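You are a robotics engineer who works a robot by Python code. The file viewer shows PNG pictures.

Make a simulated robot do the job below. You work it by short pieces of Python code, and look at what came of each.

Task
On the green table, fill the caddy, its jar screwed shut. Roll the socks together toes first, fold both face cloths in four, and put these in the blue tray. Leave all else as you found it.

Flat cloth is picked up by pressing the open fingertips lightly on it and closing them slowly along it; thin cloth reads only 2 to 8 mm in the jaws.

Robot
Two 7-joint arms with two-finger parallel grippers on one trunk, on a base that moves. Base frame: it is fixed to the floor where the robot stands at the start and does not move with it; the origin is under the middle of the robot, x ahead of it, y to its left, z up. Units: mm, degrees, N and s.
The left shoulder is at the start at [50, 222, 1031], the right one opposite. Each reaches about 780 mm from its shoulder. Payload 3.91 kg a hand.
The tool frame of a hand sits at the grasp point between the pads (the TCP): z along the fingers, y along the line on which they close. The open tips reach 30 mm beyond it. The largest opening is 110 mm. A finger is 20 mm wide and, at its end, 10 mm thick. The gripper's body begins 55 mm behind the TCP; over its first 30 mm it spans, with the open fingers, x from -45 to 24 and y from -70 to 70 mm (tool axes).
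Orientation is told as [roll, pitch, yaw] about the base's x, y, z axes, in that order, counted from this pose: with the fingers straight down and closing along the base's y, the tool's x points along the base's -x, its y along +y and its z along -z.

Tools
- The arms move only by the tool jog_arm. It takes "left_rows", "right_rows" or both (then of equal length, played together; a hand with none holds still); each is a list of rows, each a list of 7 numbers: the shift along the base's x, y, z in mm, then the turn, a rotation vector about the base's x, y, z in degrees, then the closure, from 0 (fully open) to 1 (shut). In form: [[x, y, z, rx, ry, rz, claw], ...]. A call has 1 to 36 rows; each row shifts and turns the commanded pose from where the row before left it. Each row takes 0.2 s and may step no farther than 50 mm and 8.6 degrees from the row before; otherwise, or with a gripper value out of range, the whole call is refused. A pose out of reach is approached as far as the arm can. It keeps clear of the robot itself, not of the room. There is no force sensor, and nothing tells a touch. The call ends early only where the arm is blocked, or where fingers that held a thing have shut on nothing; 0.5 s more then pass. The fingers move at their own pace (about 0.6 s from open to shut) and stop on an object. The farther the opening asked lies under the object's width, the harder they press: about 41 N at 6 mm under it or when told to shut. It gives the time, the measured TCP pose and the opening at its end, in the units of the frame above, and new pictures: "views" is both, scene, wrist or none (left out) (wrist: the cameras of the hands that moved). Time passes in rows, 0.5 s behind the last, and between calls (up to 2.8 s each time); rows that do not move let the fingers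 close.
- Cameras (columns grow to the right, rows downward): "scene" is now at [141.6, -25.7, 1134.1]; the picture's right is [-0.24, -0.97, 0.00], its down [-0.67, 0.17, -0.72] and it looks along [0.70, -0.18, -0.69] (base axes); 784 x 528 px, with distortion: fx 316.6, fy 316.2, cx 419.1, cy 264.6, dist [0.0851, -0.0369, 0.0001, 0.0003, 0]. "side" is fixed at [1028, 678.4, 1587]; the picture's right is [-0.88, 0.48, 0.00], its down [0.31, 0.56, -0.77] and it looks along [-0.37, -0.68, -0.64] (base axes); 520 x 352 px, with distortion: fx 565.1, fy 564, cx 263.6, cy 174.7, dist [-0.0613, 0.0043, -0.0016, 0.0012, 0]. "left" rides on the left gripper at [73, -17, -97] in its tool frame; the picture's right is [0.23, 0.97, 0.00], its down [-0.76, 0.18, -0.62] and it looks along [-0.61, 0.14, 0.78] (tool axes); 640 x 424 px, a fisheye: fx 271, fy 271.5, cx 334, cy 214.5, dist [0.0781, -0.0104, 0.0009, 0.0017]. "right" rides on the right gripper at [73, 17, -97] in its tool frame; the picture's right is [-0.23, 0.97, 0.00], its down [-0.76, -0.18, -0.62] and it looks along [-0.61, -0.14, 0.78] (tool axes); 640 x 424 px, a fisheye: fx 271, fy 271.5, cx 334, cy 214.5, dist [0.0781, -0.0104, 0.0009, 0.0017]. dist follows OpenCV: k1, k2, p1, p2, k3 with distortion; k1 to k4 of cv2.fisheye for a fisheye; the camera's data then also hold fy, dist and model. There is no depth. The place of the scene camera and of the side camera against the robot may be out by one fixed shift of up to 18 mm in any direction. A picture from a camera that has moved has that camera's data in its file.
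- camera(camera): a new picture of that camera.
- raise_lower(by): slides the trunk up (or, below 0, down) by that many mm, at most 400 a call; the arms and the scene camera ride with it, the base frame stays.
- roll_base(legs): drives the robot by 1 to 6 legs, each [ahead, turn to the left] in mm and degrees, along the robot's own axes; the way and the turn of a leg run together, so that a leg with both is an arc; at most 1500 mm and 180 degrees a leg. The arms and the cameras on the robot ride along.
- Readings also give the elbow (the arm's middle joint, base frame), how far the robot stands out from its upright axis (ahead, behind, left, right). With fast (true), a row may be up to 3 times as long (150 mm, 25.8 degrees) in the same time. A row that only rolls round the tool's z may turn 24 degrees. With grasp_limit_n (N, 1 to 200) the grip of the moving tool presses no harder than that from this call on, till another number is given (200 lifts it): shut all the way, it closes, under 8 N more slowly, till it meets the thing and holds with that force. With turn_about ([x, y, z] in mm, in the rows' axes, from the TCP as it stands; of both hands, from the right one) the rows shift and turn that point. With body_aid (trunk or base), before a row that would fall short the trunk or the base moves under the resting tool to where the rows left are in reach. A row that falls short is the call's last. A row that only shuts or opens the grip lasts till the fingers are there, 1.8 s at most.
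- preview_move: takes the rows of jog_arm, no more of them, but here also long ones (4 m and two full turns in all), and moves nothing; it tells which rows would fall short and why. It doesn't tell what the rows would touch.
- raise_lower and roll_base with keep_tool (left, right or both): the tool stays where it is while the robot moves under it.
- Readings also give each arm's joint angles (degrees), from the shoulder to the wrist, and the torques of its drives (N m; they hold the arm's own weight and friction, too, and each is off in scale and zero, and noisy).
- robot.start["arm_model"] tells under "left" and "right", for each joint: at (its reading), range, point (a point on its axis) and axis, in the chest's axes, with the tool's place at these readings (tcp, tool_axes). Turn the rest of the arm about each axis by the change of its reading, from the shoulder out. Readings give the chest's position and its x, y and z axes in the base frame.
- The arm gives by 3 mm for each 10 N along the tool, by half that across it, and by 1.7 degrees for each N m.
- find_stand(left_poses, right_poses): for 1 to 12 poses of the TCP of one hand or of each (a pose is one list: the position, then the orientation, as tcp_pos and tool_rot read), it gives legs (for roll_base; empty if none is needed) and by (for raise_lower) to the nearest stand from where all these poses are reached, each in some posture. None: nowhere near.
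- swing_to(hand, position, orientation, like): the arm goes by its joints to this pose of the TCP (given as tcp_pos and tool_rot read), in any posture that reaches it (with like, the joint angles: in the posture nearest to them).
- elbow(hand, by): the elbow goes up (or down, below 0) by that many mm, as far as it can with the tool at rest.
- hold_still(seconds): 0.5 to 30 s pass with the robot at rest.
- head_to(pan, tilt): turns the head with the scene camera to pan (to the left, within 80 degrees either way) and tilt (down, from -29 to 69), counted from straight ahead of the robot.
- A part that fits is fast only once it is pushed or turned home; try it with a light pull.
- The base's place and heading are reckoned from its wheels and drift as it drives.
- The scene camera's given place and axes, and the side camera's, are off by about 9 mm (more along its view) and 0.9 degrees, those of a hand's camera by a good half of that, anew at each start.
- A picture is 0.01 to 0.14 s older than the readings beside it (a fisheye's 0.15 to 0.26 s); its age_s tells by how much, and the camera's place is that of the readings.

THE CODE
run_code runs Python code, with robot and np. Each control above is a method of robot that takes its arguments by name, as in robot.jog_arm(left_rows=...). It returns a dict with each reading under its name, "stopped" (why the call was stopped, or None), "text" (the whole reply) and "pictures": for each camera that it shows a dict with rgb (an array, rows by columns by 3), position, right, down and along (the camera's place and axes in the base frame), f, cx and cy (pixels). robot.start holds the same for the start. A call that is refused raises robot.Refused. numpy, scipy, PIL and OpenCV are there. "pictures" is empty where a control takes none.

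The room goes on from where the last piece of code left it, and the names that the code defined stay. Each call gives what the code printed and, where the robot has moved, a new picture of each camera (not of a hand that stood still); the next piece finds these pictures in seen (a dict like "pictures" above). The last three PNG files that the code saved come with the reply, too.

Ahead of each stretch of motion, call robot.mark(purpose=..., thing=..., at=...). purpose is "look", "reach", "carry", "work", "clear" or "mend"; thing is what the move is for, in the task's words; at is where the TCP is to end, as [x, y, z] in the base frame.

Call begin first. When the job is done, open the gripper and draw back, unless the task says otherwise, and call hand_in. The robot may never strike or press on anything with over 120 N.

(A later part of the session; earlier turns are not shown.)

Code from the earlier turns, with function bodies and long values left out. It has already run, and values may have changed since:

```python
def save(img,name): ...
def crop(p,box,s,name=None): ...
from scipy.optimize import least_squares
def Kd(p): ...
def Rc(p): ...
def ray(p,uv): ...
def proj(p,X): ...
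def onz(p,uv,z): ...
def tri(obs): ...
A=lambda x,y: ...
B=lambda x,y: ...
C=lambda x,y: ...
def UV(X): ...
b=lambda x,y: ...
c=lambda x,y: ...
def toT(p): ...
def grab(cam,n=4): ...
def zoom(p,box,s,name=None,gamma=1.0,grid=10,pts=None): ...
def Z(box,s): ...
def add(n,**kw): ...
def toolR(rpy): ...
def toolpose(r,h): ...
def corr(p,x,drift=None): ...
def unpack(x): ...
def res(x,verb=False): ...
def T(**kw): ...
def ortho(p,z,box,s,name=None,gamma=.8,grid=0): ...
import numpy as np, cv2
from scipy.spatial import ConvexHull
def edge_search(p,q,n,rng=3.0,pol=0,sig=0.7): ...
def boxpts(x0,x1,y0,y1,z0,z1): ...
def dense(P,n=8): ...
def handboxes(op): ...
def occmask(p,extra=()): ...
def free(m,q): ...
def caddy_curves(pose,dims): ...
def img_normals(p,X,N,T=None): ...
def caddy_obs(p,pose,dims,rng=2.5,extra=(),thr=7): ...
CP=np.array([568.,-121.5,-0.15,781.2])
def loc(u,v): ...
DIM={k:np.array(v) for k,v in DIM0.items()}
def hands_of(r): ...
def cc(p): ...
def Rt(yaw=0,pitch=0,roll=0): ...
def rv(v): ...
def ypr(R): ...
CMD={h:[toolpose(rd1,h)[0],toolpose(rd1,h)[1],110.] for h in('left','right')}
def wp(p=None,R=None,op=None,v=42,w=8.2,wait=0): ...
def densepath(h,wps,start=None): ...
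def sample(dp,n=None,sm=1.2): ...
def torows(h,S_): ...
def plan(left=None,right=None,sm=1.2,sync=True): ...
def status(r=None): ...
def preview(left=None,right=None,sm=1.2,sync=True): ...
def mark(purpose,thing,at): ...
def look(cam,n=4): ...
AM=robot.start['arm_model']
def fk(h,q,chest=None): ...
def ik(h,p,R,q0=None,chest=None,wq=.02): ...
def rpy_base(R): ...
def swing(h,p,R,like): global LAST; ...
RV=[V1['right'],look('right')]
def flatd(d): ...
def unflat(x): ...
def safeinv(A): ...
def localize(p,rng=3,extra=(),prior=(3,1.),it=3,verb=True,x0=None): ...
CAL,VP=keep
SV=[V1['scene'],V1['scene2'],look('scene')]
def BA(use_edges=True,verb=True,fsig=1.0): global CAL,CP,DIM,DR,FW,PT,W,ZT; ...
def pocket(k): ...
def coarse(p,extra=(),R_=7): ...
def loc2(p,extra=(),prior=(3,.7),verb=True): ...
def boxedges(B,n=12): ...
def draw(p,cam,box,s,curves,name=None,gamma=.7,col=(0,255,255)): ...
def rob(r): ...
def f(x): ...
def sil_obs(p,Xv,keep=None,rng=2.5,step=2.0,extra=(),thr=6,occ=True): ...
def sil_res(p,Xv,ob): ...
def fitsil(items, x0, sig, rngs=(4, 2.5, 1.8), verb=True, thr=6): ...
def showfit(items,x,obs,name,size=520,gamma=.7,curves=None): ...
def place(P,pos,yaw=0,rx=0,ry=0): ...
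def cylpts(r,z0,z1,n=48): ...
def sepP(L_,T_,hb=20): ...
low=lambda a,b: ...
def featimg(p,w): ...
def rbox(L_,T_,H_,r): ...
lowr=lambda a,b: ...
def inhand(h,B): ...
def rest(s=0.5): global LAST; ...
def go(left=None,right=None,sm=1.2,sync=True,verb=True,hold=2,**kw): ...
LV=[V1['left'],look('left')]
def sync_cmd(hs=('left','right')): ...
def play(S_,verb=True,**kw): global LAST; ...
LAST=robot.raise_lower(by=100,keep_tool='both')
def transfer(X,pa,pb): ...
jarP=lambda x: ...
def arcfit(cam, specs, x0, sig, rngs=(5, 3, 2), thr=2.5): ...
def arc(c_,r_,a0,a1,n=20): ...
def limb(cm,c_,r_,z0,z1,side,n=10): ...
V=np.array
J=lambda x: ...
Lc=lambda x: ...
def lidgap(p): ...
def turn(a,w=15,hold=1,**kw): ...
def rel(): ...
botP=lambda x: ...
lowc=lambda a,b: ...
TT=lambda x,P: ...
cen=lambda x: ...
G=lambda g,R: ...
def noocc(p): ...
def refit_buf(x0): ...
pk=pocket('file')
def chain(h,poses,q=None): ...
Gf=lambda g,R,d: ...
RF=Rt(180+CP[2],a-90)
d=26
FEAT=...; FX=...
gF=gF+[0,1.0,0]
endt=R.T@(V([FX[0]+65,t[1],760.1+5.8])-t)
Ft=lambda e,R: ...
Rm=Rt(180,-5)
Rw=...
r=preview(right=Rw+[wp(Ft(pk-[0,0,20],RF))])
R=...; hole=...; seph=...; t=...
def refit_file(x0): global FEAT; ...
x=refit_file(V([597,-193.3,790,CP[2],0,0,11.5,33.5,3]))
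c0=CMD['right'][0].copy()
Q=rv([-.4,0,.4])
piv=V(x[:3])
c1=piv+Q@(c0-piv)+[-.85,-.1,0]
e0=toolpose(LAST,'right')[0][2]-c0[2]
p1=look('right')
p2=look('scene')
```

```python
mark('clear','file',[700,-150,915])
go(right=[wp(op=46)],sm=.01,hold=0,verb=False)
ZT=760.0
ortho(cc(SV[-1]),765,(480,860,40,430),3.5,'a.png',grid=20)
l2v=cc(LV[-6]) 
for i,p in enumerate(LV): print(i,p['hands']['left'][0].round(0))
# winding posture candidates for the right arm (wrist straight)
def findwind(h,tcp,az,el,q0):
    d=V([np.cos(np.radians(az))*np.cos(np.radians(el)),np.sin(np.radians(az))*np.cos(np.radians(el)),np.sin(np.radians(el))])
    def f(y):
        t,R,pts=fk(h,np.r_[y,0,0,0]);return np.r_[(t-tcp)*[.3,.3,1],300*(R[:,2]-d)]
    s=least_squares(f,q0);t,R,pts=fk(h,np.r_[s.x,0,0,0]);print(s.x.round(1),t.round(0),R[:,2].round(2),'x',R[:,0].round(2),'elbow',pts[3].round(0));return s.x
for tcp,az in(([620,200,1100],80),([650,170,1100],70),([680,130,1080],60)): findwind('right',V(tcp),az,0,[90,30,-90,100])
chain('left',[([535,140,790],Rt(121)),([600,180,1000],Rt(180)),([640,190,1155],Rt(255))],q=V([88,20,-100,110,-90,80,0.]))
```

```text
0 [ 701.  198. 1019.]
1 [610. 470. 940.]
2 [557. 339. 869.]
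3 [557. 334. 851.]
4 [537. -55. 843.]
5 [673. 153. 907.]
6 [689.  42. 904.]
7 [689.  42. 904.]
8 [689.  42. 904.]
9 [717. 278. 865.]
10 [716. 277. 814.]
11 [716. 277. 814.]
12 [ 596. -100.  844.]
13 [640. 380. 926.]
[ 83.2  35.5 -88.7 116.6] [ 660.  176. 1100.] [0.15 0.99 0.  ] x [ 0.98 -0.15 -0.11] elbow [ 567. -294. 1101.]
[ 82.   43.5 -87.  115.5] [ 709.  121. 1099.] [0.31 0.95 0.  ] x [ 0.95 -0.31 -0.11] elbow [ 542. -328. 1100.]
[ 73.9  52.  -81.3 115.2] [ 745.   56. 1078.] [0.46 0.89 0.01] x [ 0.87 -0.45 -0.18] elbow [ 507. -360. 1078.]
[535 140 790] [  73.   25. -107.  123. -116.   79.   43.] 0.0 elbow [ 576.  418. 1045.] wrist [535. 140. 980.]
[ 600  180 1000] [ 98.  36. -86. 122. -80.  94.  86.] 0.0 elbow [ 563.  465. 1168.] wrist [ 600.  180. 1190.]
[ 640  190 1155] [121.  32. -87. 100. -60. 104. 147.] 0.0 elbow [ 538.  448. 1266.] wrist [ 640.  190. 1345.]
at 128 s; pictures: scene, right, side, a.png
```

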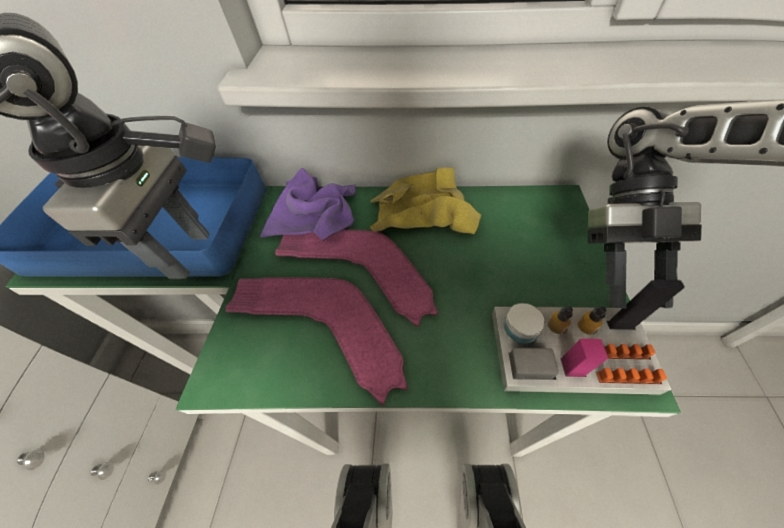

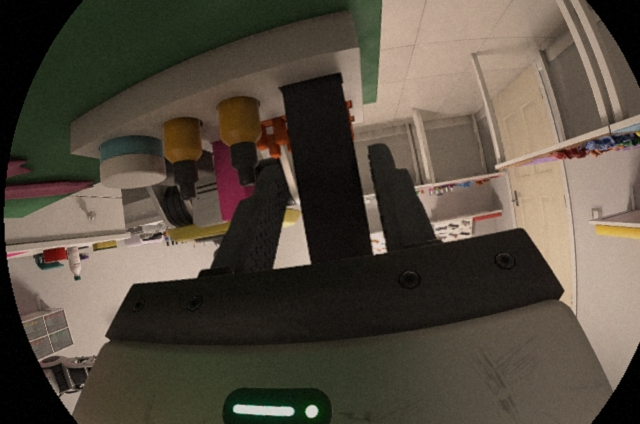

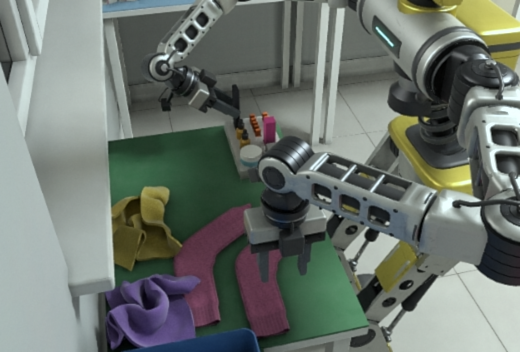

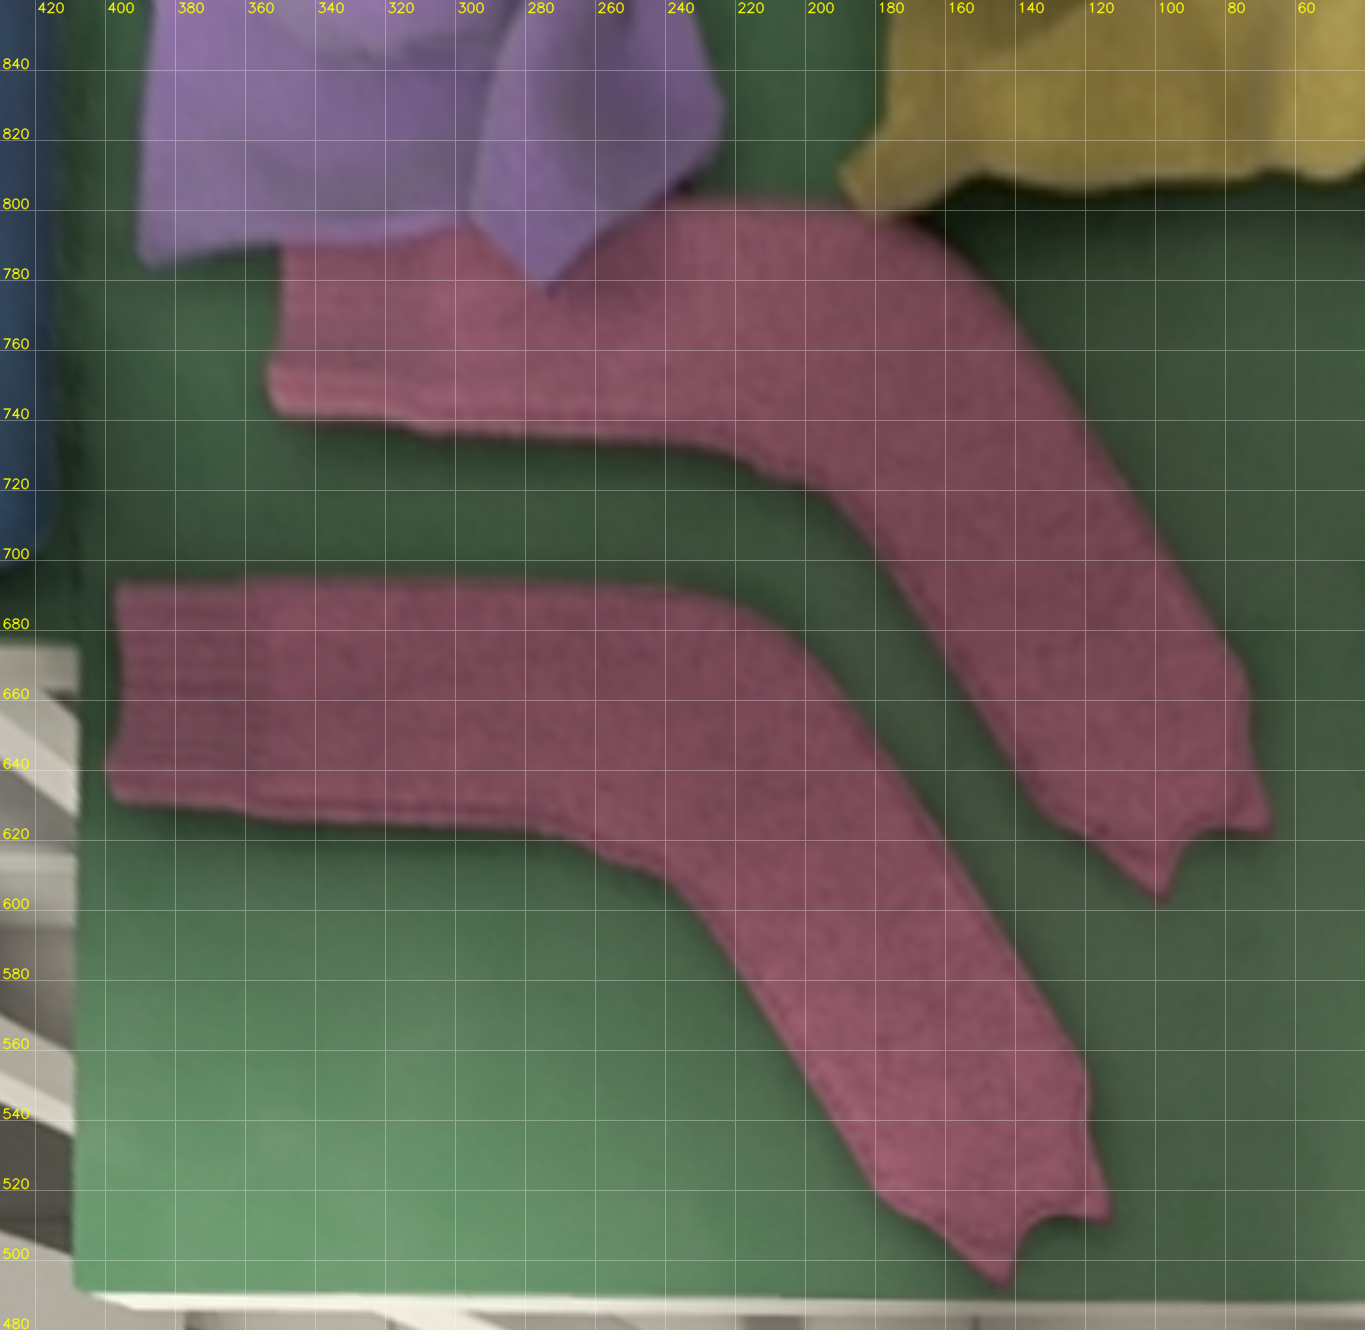

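```python
import inspect
status()
```

```text
L [640.7 380.  926. ] ypr [90.1 -0.1  0.1] op 50.5 | err [ 0.7 -0.   1. ] [0.1 0.1 0.1] | q [88, 70, -91, 118, -92, 88, -42] tq [7.45, 0.58, 7.81, 0.36, 0.0, 0.07, -0.04]
R [ 621.5 -193.5  853.9] ypr [179.7 -51.9   0.6] op 46.0 | err [-1.8 -1.   2.2] [ 0.  -0.1  0.2] | q [86, 41, -115, 76, -59, 107, 31] tq [11.33, 0.48, 4.16, 0.18, 0.41, 0.71, -0.06]
t 128.0 chest [ 263.5   84.2 1130.5] stopped: None
at 128 s; pictures: none, as the robot has not moved
```

```python
c0,R0,_=CMD['right']
print(c0,R0[:,2])
# what pose will be needed next: pinch of sock B toe
for yaw in (-59,-239,-149):
    print(yaw);chain('right',[((700,-150,915),Rt(-180,-30)),((690,-40,930),Rt((yaw-180)/2,-10)),((650,105,880),Rt(yaw)),((650,105,790),Rt(yaw)),((540,150,800),Rt(yaw))])
S=look('scene');Sd=look('side')
ortho(cc(S),765,(470,950,-60,430),2,'a.png',grid=50)
save(S['rgb'],'b.png');save(cv2.resize(Sd['rgb'],None,fx=2,fy=2),'c.png')
```

```text
[ 623.25 -192.49  851.74] [-0.79 -0.   -0.62]
-59
[ 700 -150  915] [  96.   38. -110.   77.  -64.  100.   37.] 0.0 elbow [ 561. -304. 1149.] wrist [ 795. -150. 1080.]
[690 -40 930] [ 100.   29. -105.   99.  -82.   89.    7.] 0.0 elbow [ 581. -266. 1171.] wrist [ 706.  -11. 1117.]
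[650 105 880] [  92.   11. -103.   97.  -90.   77.  -35.] 0.0 elbow [ 610. -173. 1136.] wrist [ 650.  105. 1070.]
[650 105 790] [  83.    8. -110.   91.  -98.   69.  -36.] 0.0 elbow [ 608. -160. 1086.] wrist [650. 105. 980.]
[540 150 800] [  82.   -0. -110.  104. -104.   73.  -13.] 0.0 elbow [ 607. -116. 1080.] wrist [540. 150. 990.]
-239
[ 700 -150  915] [  96.   38. -110.   77.  -64.  100.   37.] 0.0 elbow [ 561. -304. 1149.] wrist [ 795. -150. 1080.]
[690 -40 930] [ 101.   35. -108.   98.  -72.   78.   88.] 0.0 elbow [ 565. -294. 1175.] wrist [ 719.  -56. 1117.]
[650 105 880] [  98.    9. -110.   97.  -84.   70.  145.] 0.0 elbow [ 609. -164. 1166.] wrist [ 650.  105. 1070.]
[650 105 790] [  88.    6. -117.   90.  -92.   63.  145.] 0.0 elbow [ 612. -148. 1113.] wrist [650. 105. 980.]
[540 150 800] [  88.   -3. -116.  104.  -98.   65.  169.] 0.0 elbow [ 610. -101. 1114.] wrist [540. 150. 990.]
-149
[ 700 -150  915] [  96.   38. -110.   77.  -64.  100.   37.] 0.0 elbow [ 561. -304. 1149.] wrist [ 795. -150. 1080.]
[690 -40 930] [ 100.   31. -105.   96.  -75.   86.   47.] 0.0 elbow [ 576. -275. 1170.] wrist [ 722.  -31. 1117.]
[650 105 880] [  94.   10. -106.   97.  -88.   75.   55.] 0.0 elbow [ 610. -171. 1145.] wrist [ 650.  105. 1070.]
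[650 105 790] [  85.    7. -112.   91.  -96.   67.   55.] 0.0 elbow [ 610. -157. 1094.] wrist [650. 105. 980.]
[540 150 800] [  84.   -1. -112.  104. -102.   70.   78.] 0.0 elbow [ 609. -112. 1090.] wrist [540. 150. 990.]
at 128 s; pictures: a.png, b.png, c.png
```

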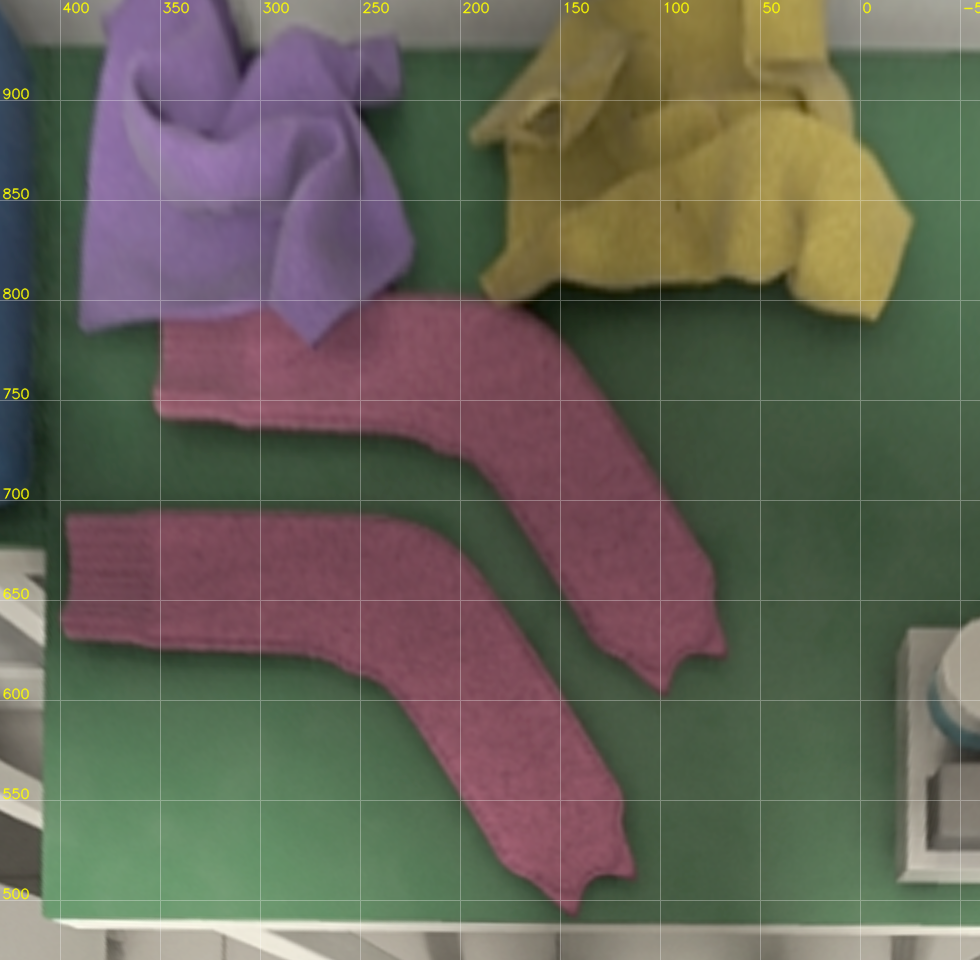

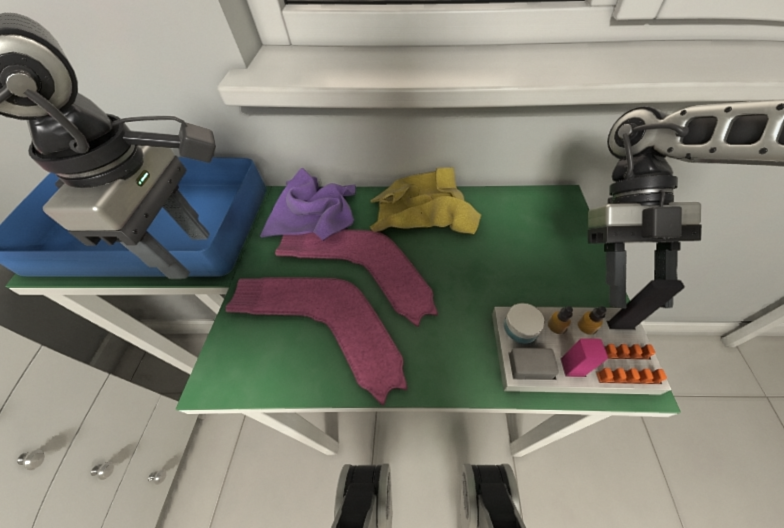

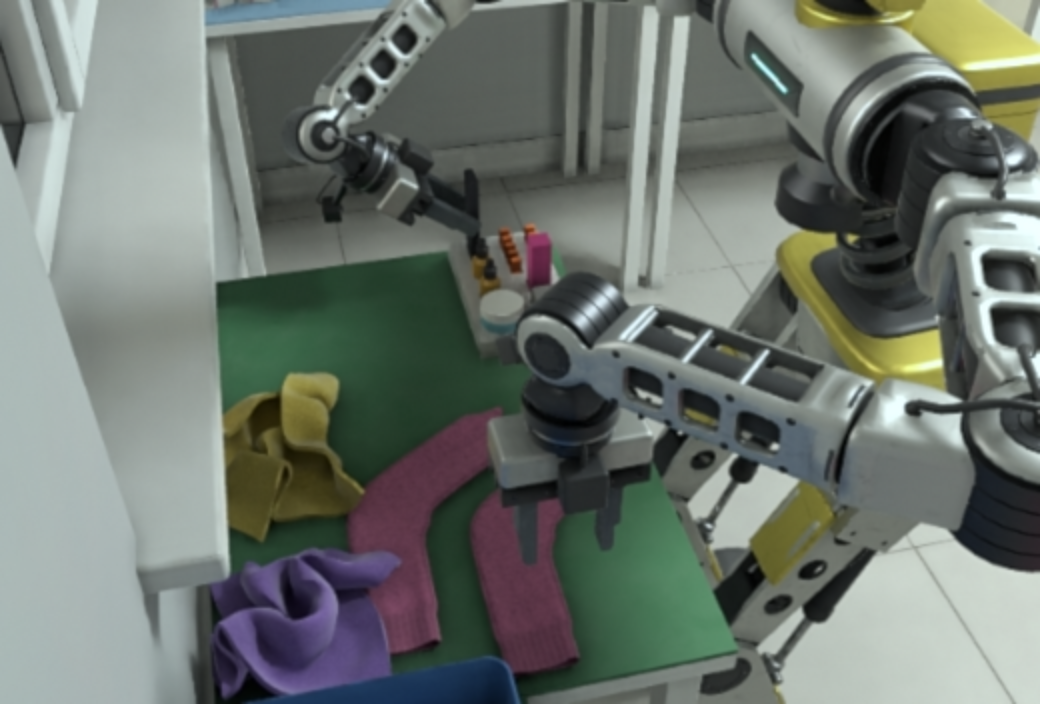

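```python
print(np.round(AM['right']['range']).tolist(), np.round(AM['left']['range']).tolist())
fd=V([np.cos(np.radians(31)),np.sin(np.radians(31)),0])
pR=V([651.,107,ZT+30+2.0]);pL=V([767.,322,ZT+30+2.3])
c0,R0,_=CMD['right']
mark('clear','file',c0-45*R0[:,2])
go(right=[wp(c0-45*R0[:,2],v=25)],sm=.8,hold=0,verb=False)
Rw=[wp((700,-140,925),Rt(-165,-35),36),wp((690,-20,915),Rt(-110,-10)),wp(pR+[0,0,50],Rt(-59)),wp(pR+[0,0,10],v=25),wp(pR,v=8)]
Lw=[wp((740,330,890),Rt(160),36),wp(pL+[0,0,50],Rt(180)),wp(pL+[0,0,10],v=25),wp(pL,v=8)]
r=preview(Lw,Rw)
if 'every row' in r['text']:
    mark('reach','far sock (toe and cuff)',pR)
    go(Lw,Rw,grasp_limit_n=25)
```

```text
[[-66.0, 170.0], [-23.0, 147.0], [-147.0, 147.0], [2.0, 144.0], [-164.0, 164.0], [-115.0, 115.0], [-172.0, 172.0]] [[-66.0, 170.0], [-23.0, 147.0], [-147.0, 147.0], [2.0, 144.0], [-164.0, 164.0], [-115.0, 115.0], [-172.0, 172.0]]
21 rows: every row is in reach
L [768.3 322.6 793.8] ypr [179.8  -0.2   0.1] op 36.5 | err [1.3 0.6 1.5] [-0.1  0.2 -0.2] | q [74, 40, -94, 78, -99, 74, 39] tq [11.47, 1.34, 7.64, 1.54, -0.01, 0.11, -0.01]
R [649.  106.1 794.2] ypr [-59.1  -0.2   0.1] op 36.1 | err [-2.  -0.9  2.2] [-0.1 -0.2 -0.1] | q [83, 8, -111, 91, -98, 69, -35] tq [11.52, 0.21, 5.2, 1.36, 0.04, 0.03, -0.03]
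t 133.8 chest [ 263.4   84.2 1133.8] stopped: None
at 134 s; pictures: scene, right, left, side
```

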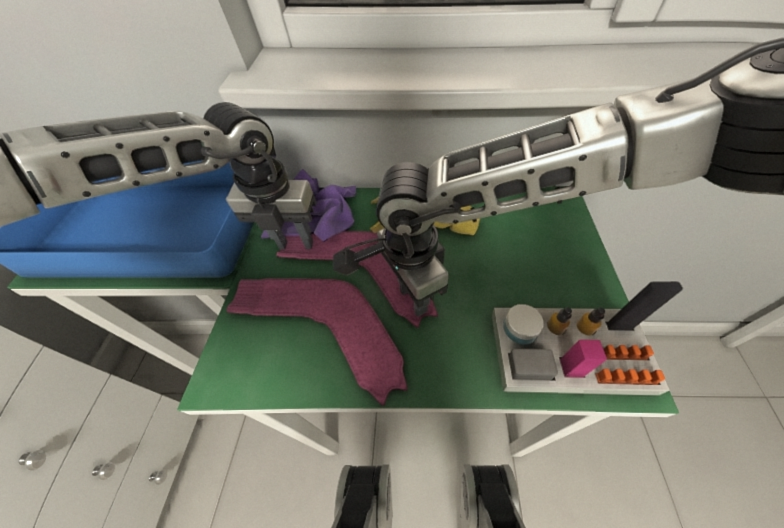

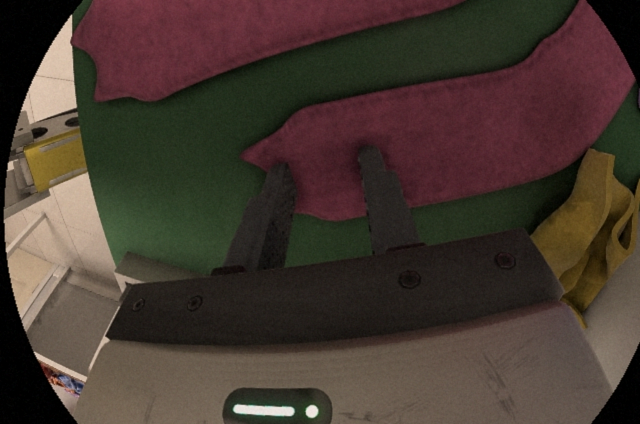

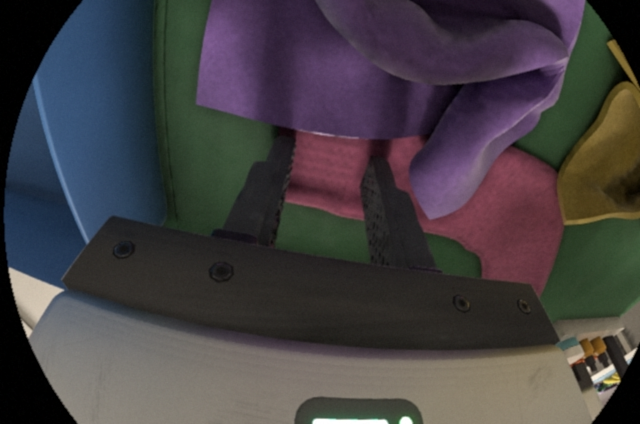

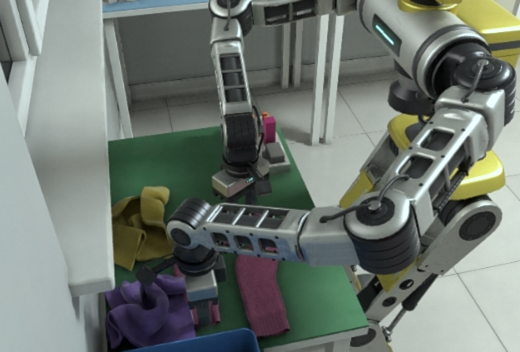

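```python
mark('work','far sock (press and pinch)',pR-[0,0,2.5])
go([wp(pL-[0,0,2.5],v=4)],[wp(pR-[0,0,2.5],v=4)],sm=.01,hold=0)
PL=look('left');PR=look('right')
save(np.hstack([zoom(PL,(200,80,460,280),2.5,gamma=.7),zoom(PR,(200,80,460,280),2.5,gamma=.7)]),'a.png')
```

```text
L [768.  322.4 792.7] ypr [-179.7    0.     0. ] op 32.7 | err [1.  0.4 2.9] [0.  0.  0.3] | q [74, 40, -94, 78, -99, 74, 40] tq [10.6, 0.91, 6.78, 1.32, -0.08, 0.08, 0.0]
R [649.6 106.1 793.2] ypr [-59.2  -0.2   0.1] op 35.7 | err [-1.4 -0.9  3.7] [-0.1 -0.2 -0.2] | q [83, 8, -111, 90, -98, 69, -35] tq [10.78, -0.11, 4.51, 1.15, 0.04, 0.0, -0.05]
t 134.7 chest [ 263.2   84.2 1133.9] stopped: None
at 135 s; pictures: scene, side, a.png
```

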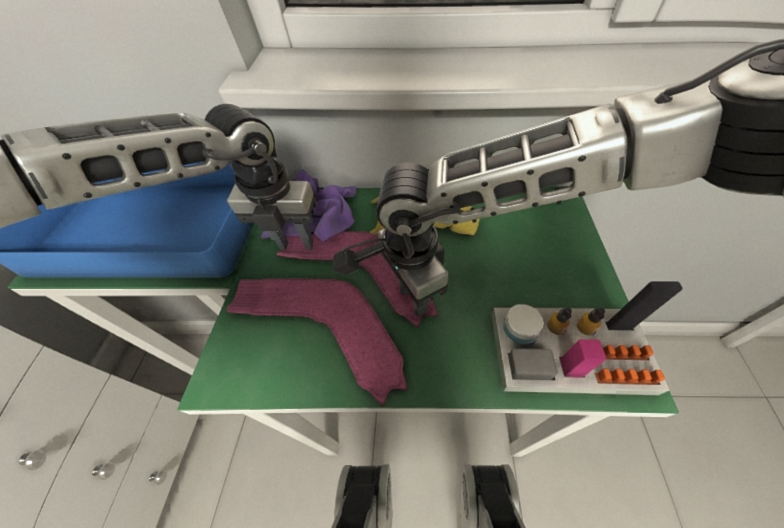

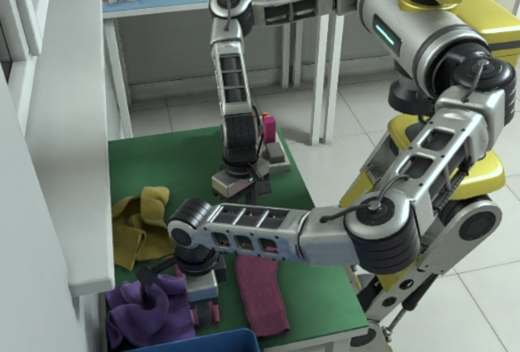

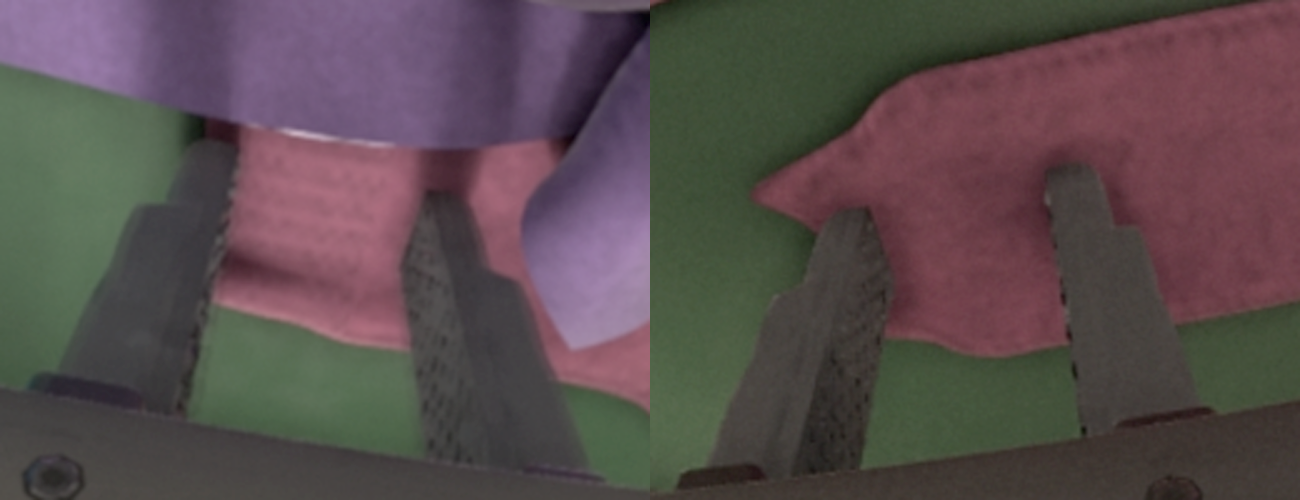

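```python
def grip(left=None,right=None,n=6,**kw):
    S_={}
    for h,o in(('left',left),('right',right)):
        if o is None: continue
        p,R,o0=CMD[h];S_[h]=[(p,R,o0+(o-o0)*(i+1)/n) for i in range(n)]
    kw.setdefault('views','none');return play(S_,True,**kw)
grip(0,0,6,grasp_limit_n=25)
PL=look('left');PR=look('right')
save(np.hstack([zoom(PL,(200,80,460,280),2.5,gamma=.7),zoom(PR,(200,80,460,280),2.5,gamma=.7)]),'a.png')
```

```text
L [768.1 322.1 792.7] ypr [179.9  -0.1   0.3] op 3.4 | err [1.1 0.1 2.9] [-0.3  0.1 -0.1] | q [74, 40, -94, 78, -99, 74, 39] tq [10.52, 2.43, 6.67, 0.34, -0.21, 0.15, -0.12]
R [649.2 106.2 793.2] ypr [-58.8   0.1   0.3] op 3.4 | err [-1.8 -0.8  3.7] [ 0.2 -0.2  0.2] | q [83, 8, -111, 91, -98, 68, -36] tq [10.62, 0.15, 4.36, 1.4, 0.18, 0.11, -0.05]
t 148.0 chest [ 263.3   84.1 1133.8] stopped: None
at 149 s; pictures: scene, right, left, side, a.png
```

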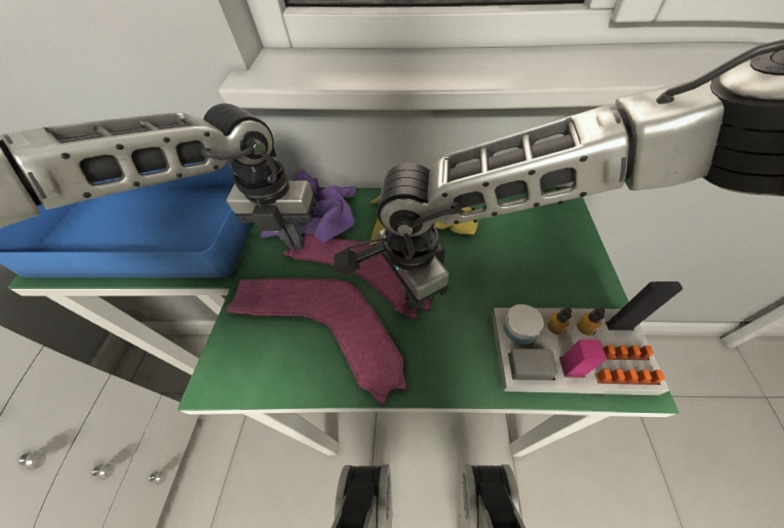

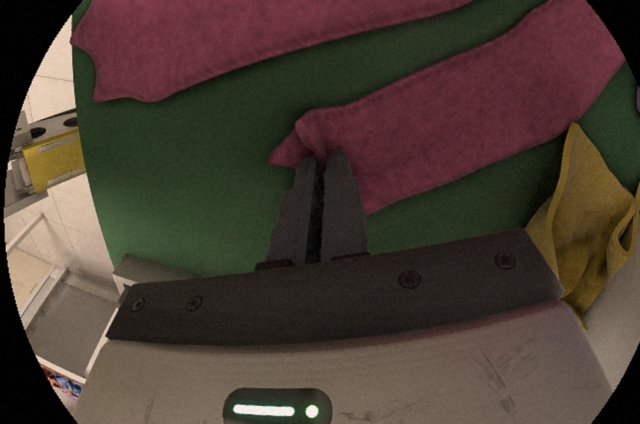

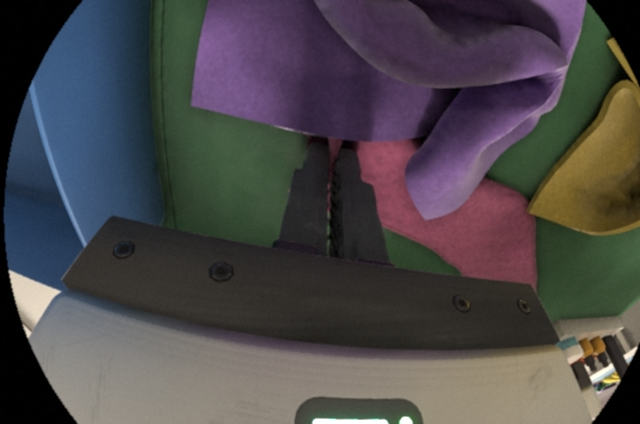

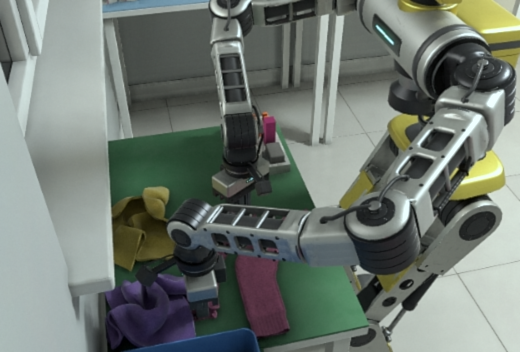

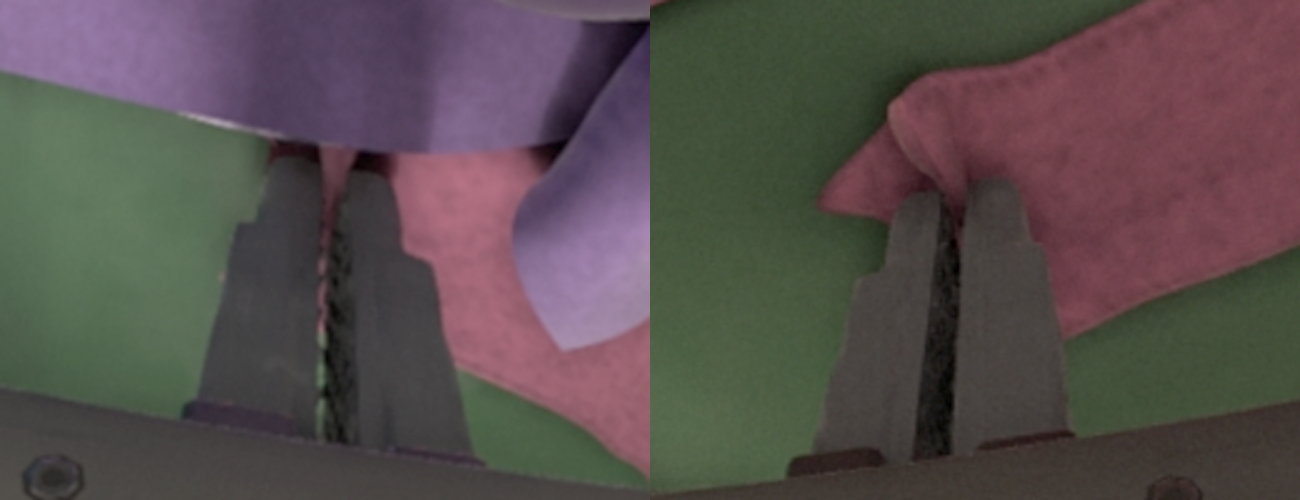

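```python
dl=V([-110.5,46,0]);aL=V([0,-13.,0]);aR=13*fd
bL=CMD['left'][0].copy();bR=CMD['right'][0].copy()
def pth(b,a): return [wp(b+.12*dl+[0,0,14],v=14),wp(b+.35*dl+.3*a+[0,0,44],v=22),wp(b+.7*dl+.8*a+[0,0,42],v=22),wp(b+dl+a+[0,0,13],v=16)]
mark('carry','far sock onto the near sock',bR+dl+aR+[0,0,13])
go(pth(bL,aL),pth(bR,aR))
S=look('scene');ortho(cc(S),765,(470,950,-60,430),2,'a.png',grid=50)
```

```text
L [657.5 355.2 804.4] ypr [180.   -0.1   0.3] op 3.4 | err [1.  0.2 1.6] [-0.3  0.1  0. ] | q [74, 60, -97, 108, -104, 73, 51] tq [8.58, 1.51, 7.69, 1.22, 0.09, 0.16, -0.13]
R [550.2 158.8 804.6] ypr [-58.8   0.1   0.2] op 3.4 | err [-1.4 -0.9  2.1] [ 0.2 -0.1  0.2] | q [84, -2, -112, 101, -100, 70, -14] tq [9.93, -0.47, 5.34, 1.68, 0.05, 0.03, -0.04]
t 151.0 chest [ 263.5   84.2 1131.3] stopped: None
at 151 s; pictures: scene, right, left, side, a.png
```

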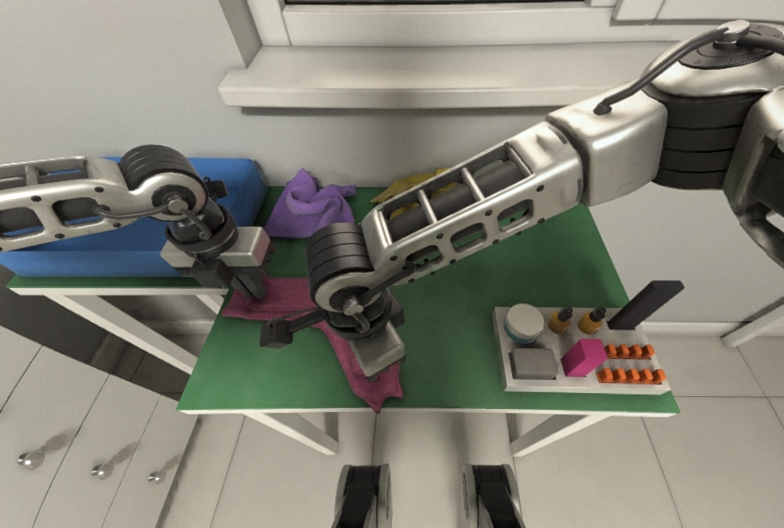

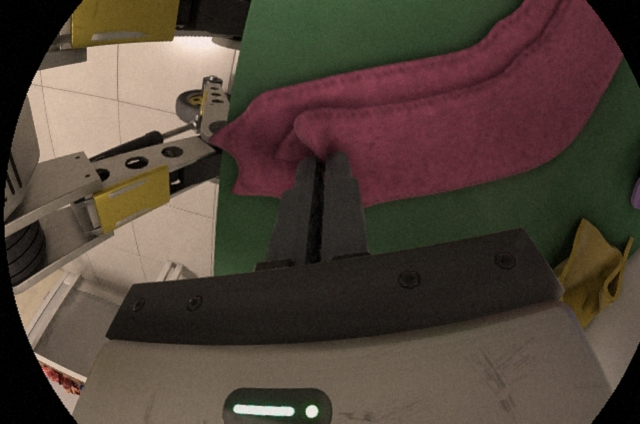

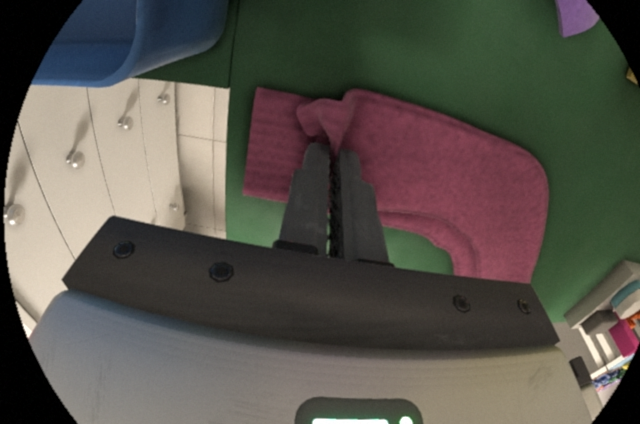

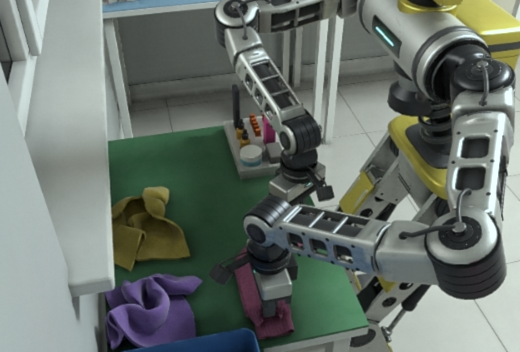

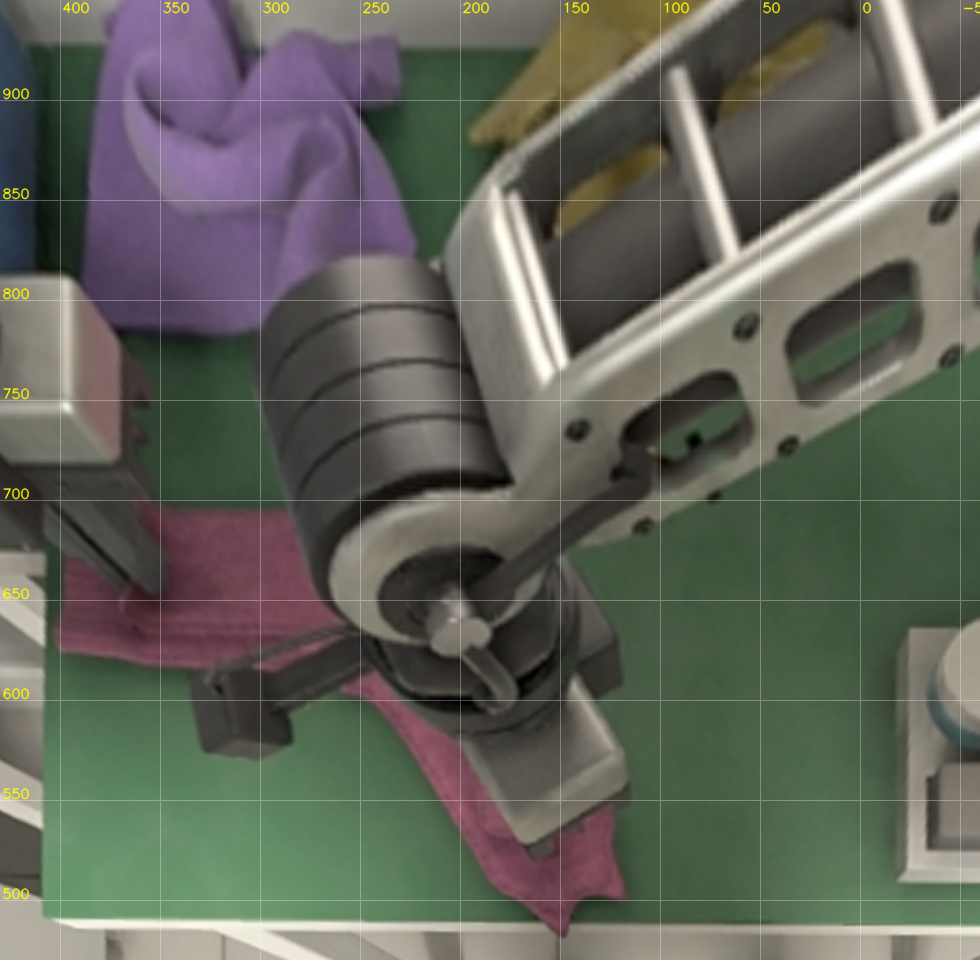

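```python
PL=look('left');PR=look('right')
a=ortho(cc(PR),766,(470,740,80,420),2.5,grid=20,gamma=.6);b=ortho(cc(PL),766,(470,740,80,420),2.5,grid=20,gamma=.7)
save(a,'a.png');save(b,'b.png')
```

```text
at 151 s; pictures: a.png, b.png
```

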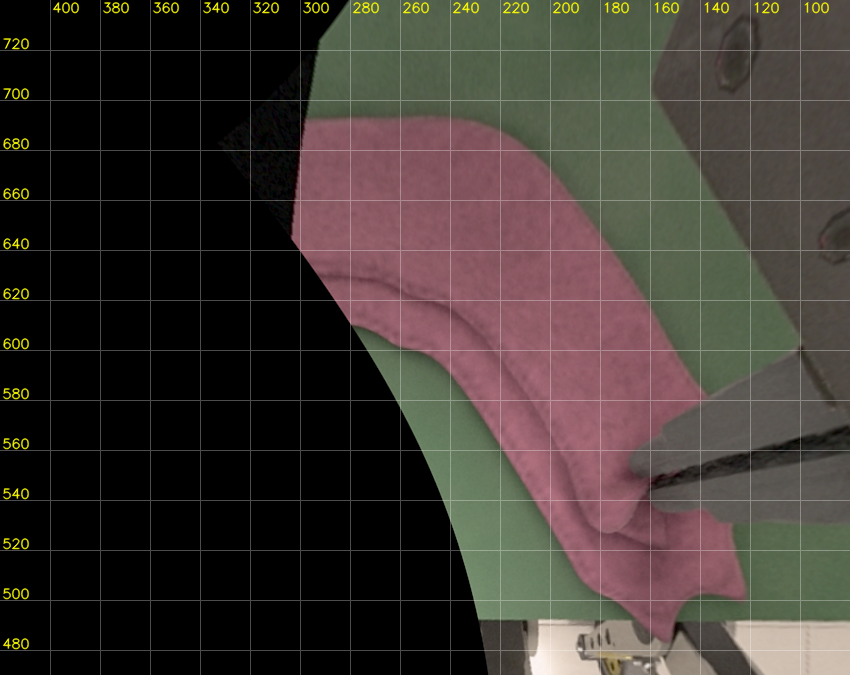

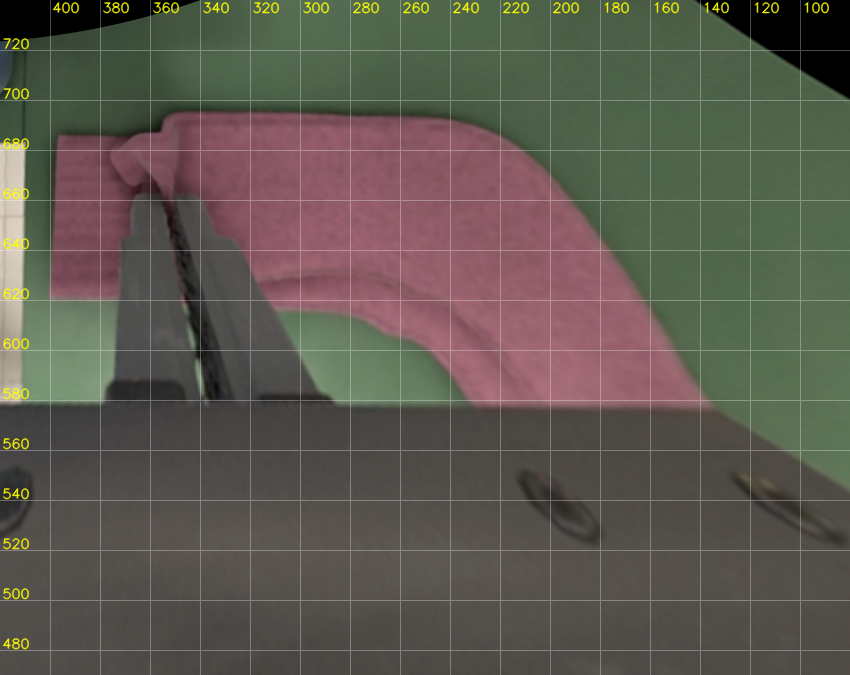

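```python
bL=CMD['left'][0].copy();bR=CMD['right'][0].copy()
cL=V([-9.,8,0]);cR=V([-15.,4,0])
mark('carry','far sock onto the near sock',bR+cR-[0,0,3])
go([wp(bL+.3*cL+[0,0,20],v=14),wp(bL+1.1*cL+[0,0,16],v=10),wp(bL+cL-[0,0,3],v=12)],[wp(bR+.3*cR+[0,0,20],v=14),wp(bR+1.1*cR+[0,0,16],v=10),wp(bR+cR-[0,0,3],v=12)],sm=.8)
PL=look('left');PR=look('right')
a=ortho(cc(PR),766,(470,740,80,420),2.5,grid=20,gamma=.6);b=ortho(cc(PL),766,(470,740,80,420),2.5,grid=20,gamma=.7)
save(a,'a.png');save(b,'b.png')
```

```text
L [648.2 363.5 801.1] ypr [179.9  -0.1   0.3] op 3.4 | err [0.7 0.5 1.3] [-0.3  0.1 -0.1] | q [73, 62, -97, 110, -105, 72, 50] tq [7.85, 2.4, 7.42, 1.87, -0.08, 0.14, -0.08]
R [534.8 162.  801.7] ypr [-58.8   0.1   0.2] op 3.4 | err [-1.8 -1.7  2.2] [ 0.2 -0.1  0.2] | q [84, -4, -112, 103, -102, 70, -12] tq [9.34, -0.82, 5.24, 1.58, 0.02, -0.01, -0.06]
t 152.7 chest [ 263.4   84.2 1131.4] stopped: None
at 153 s; pictures: scene, right, left, side, a.png, b.png
```

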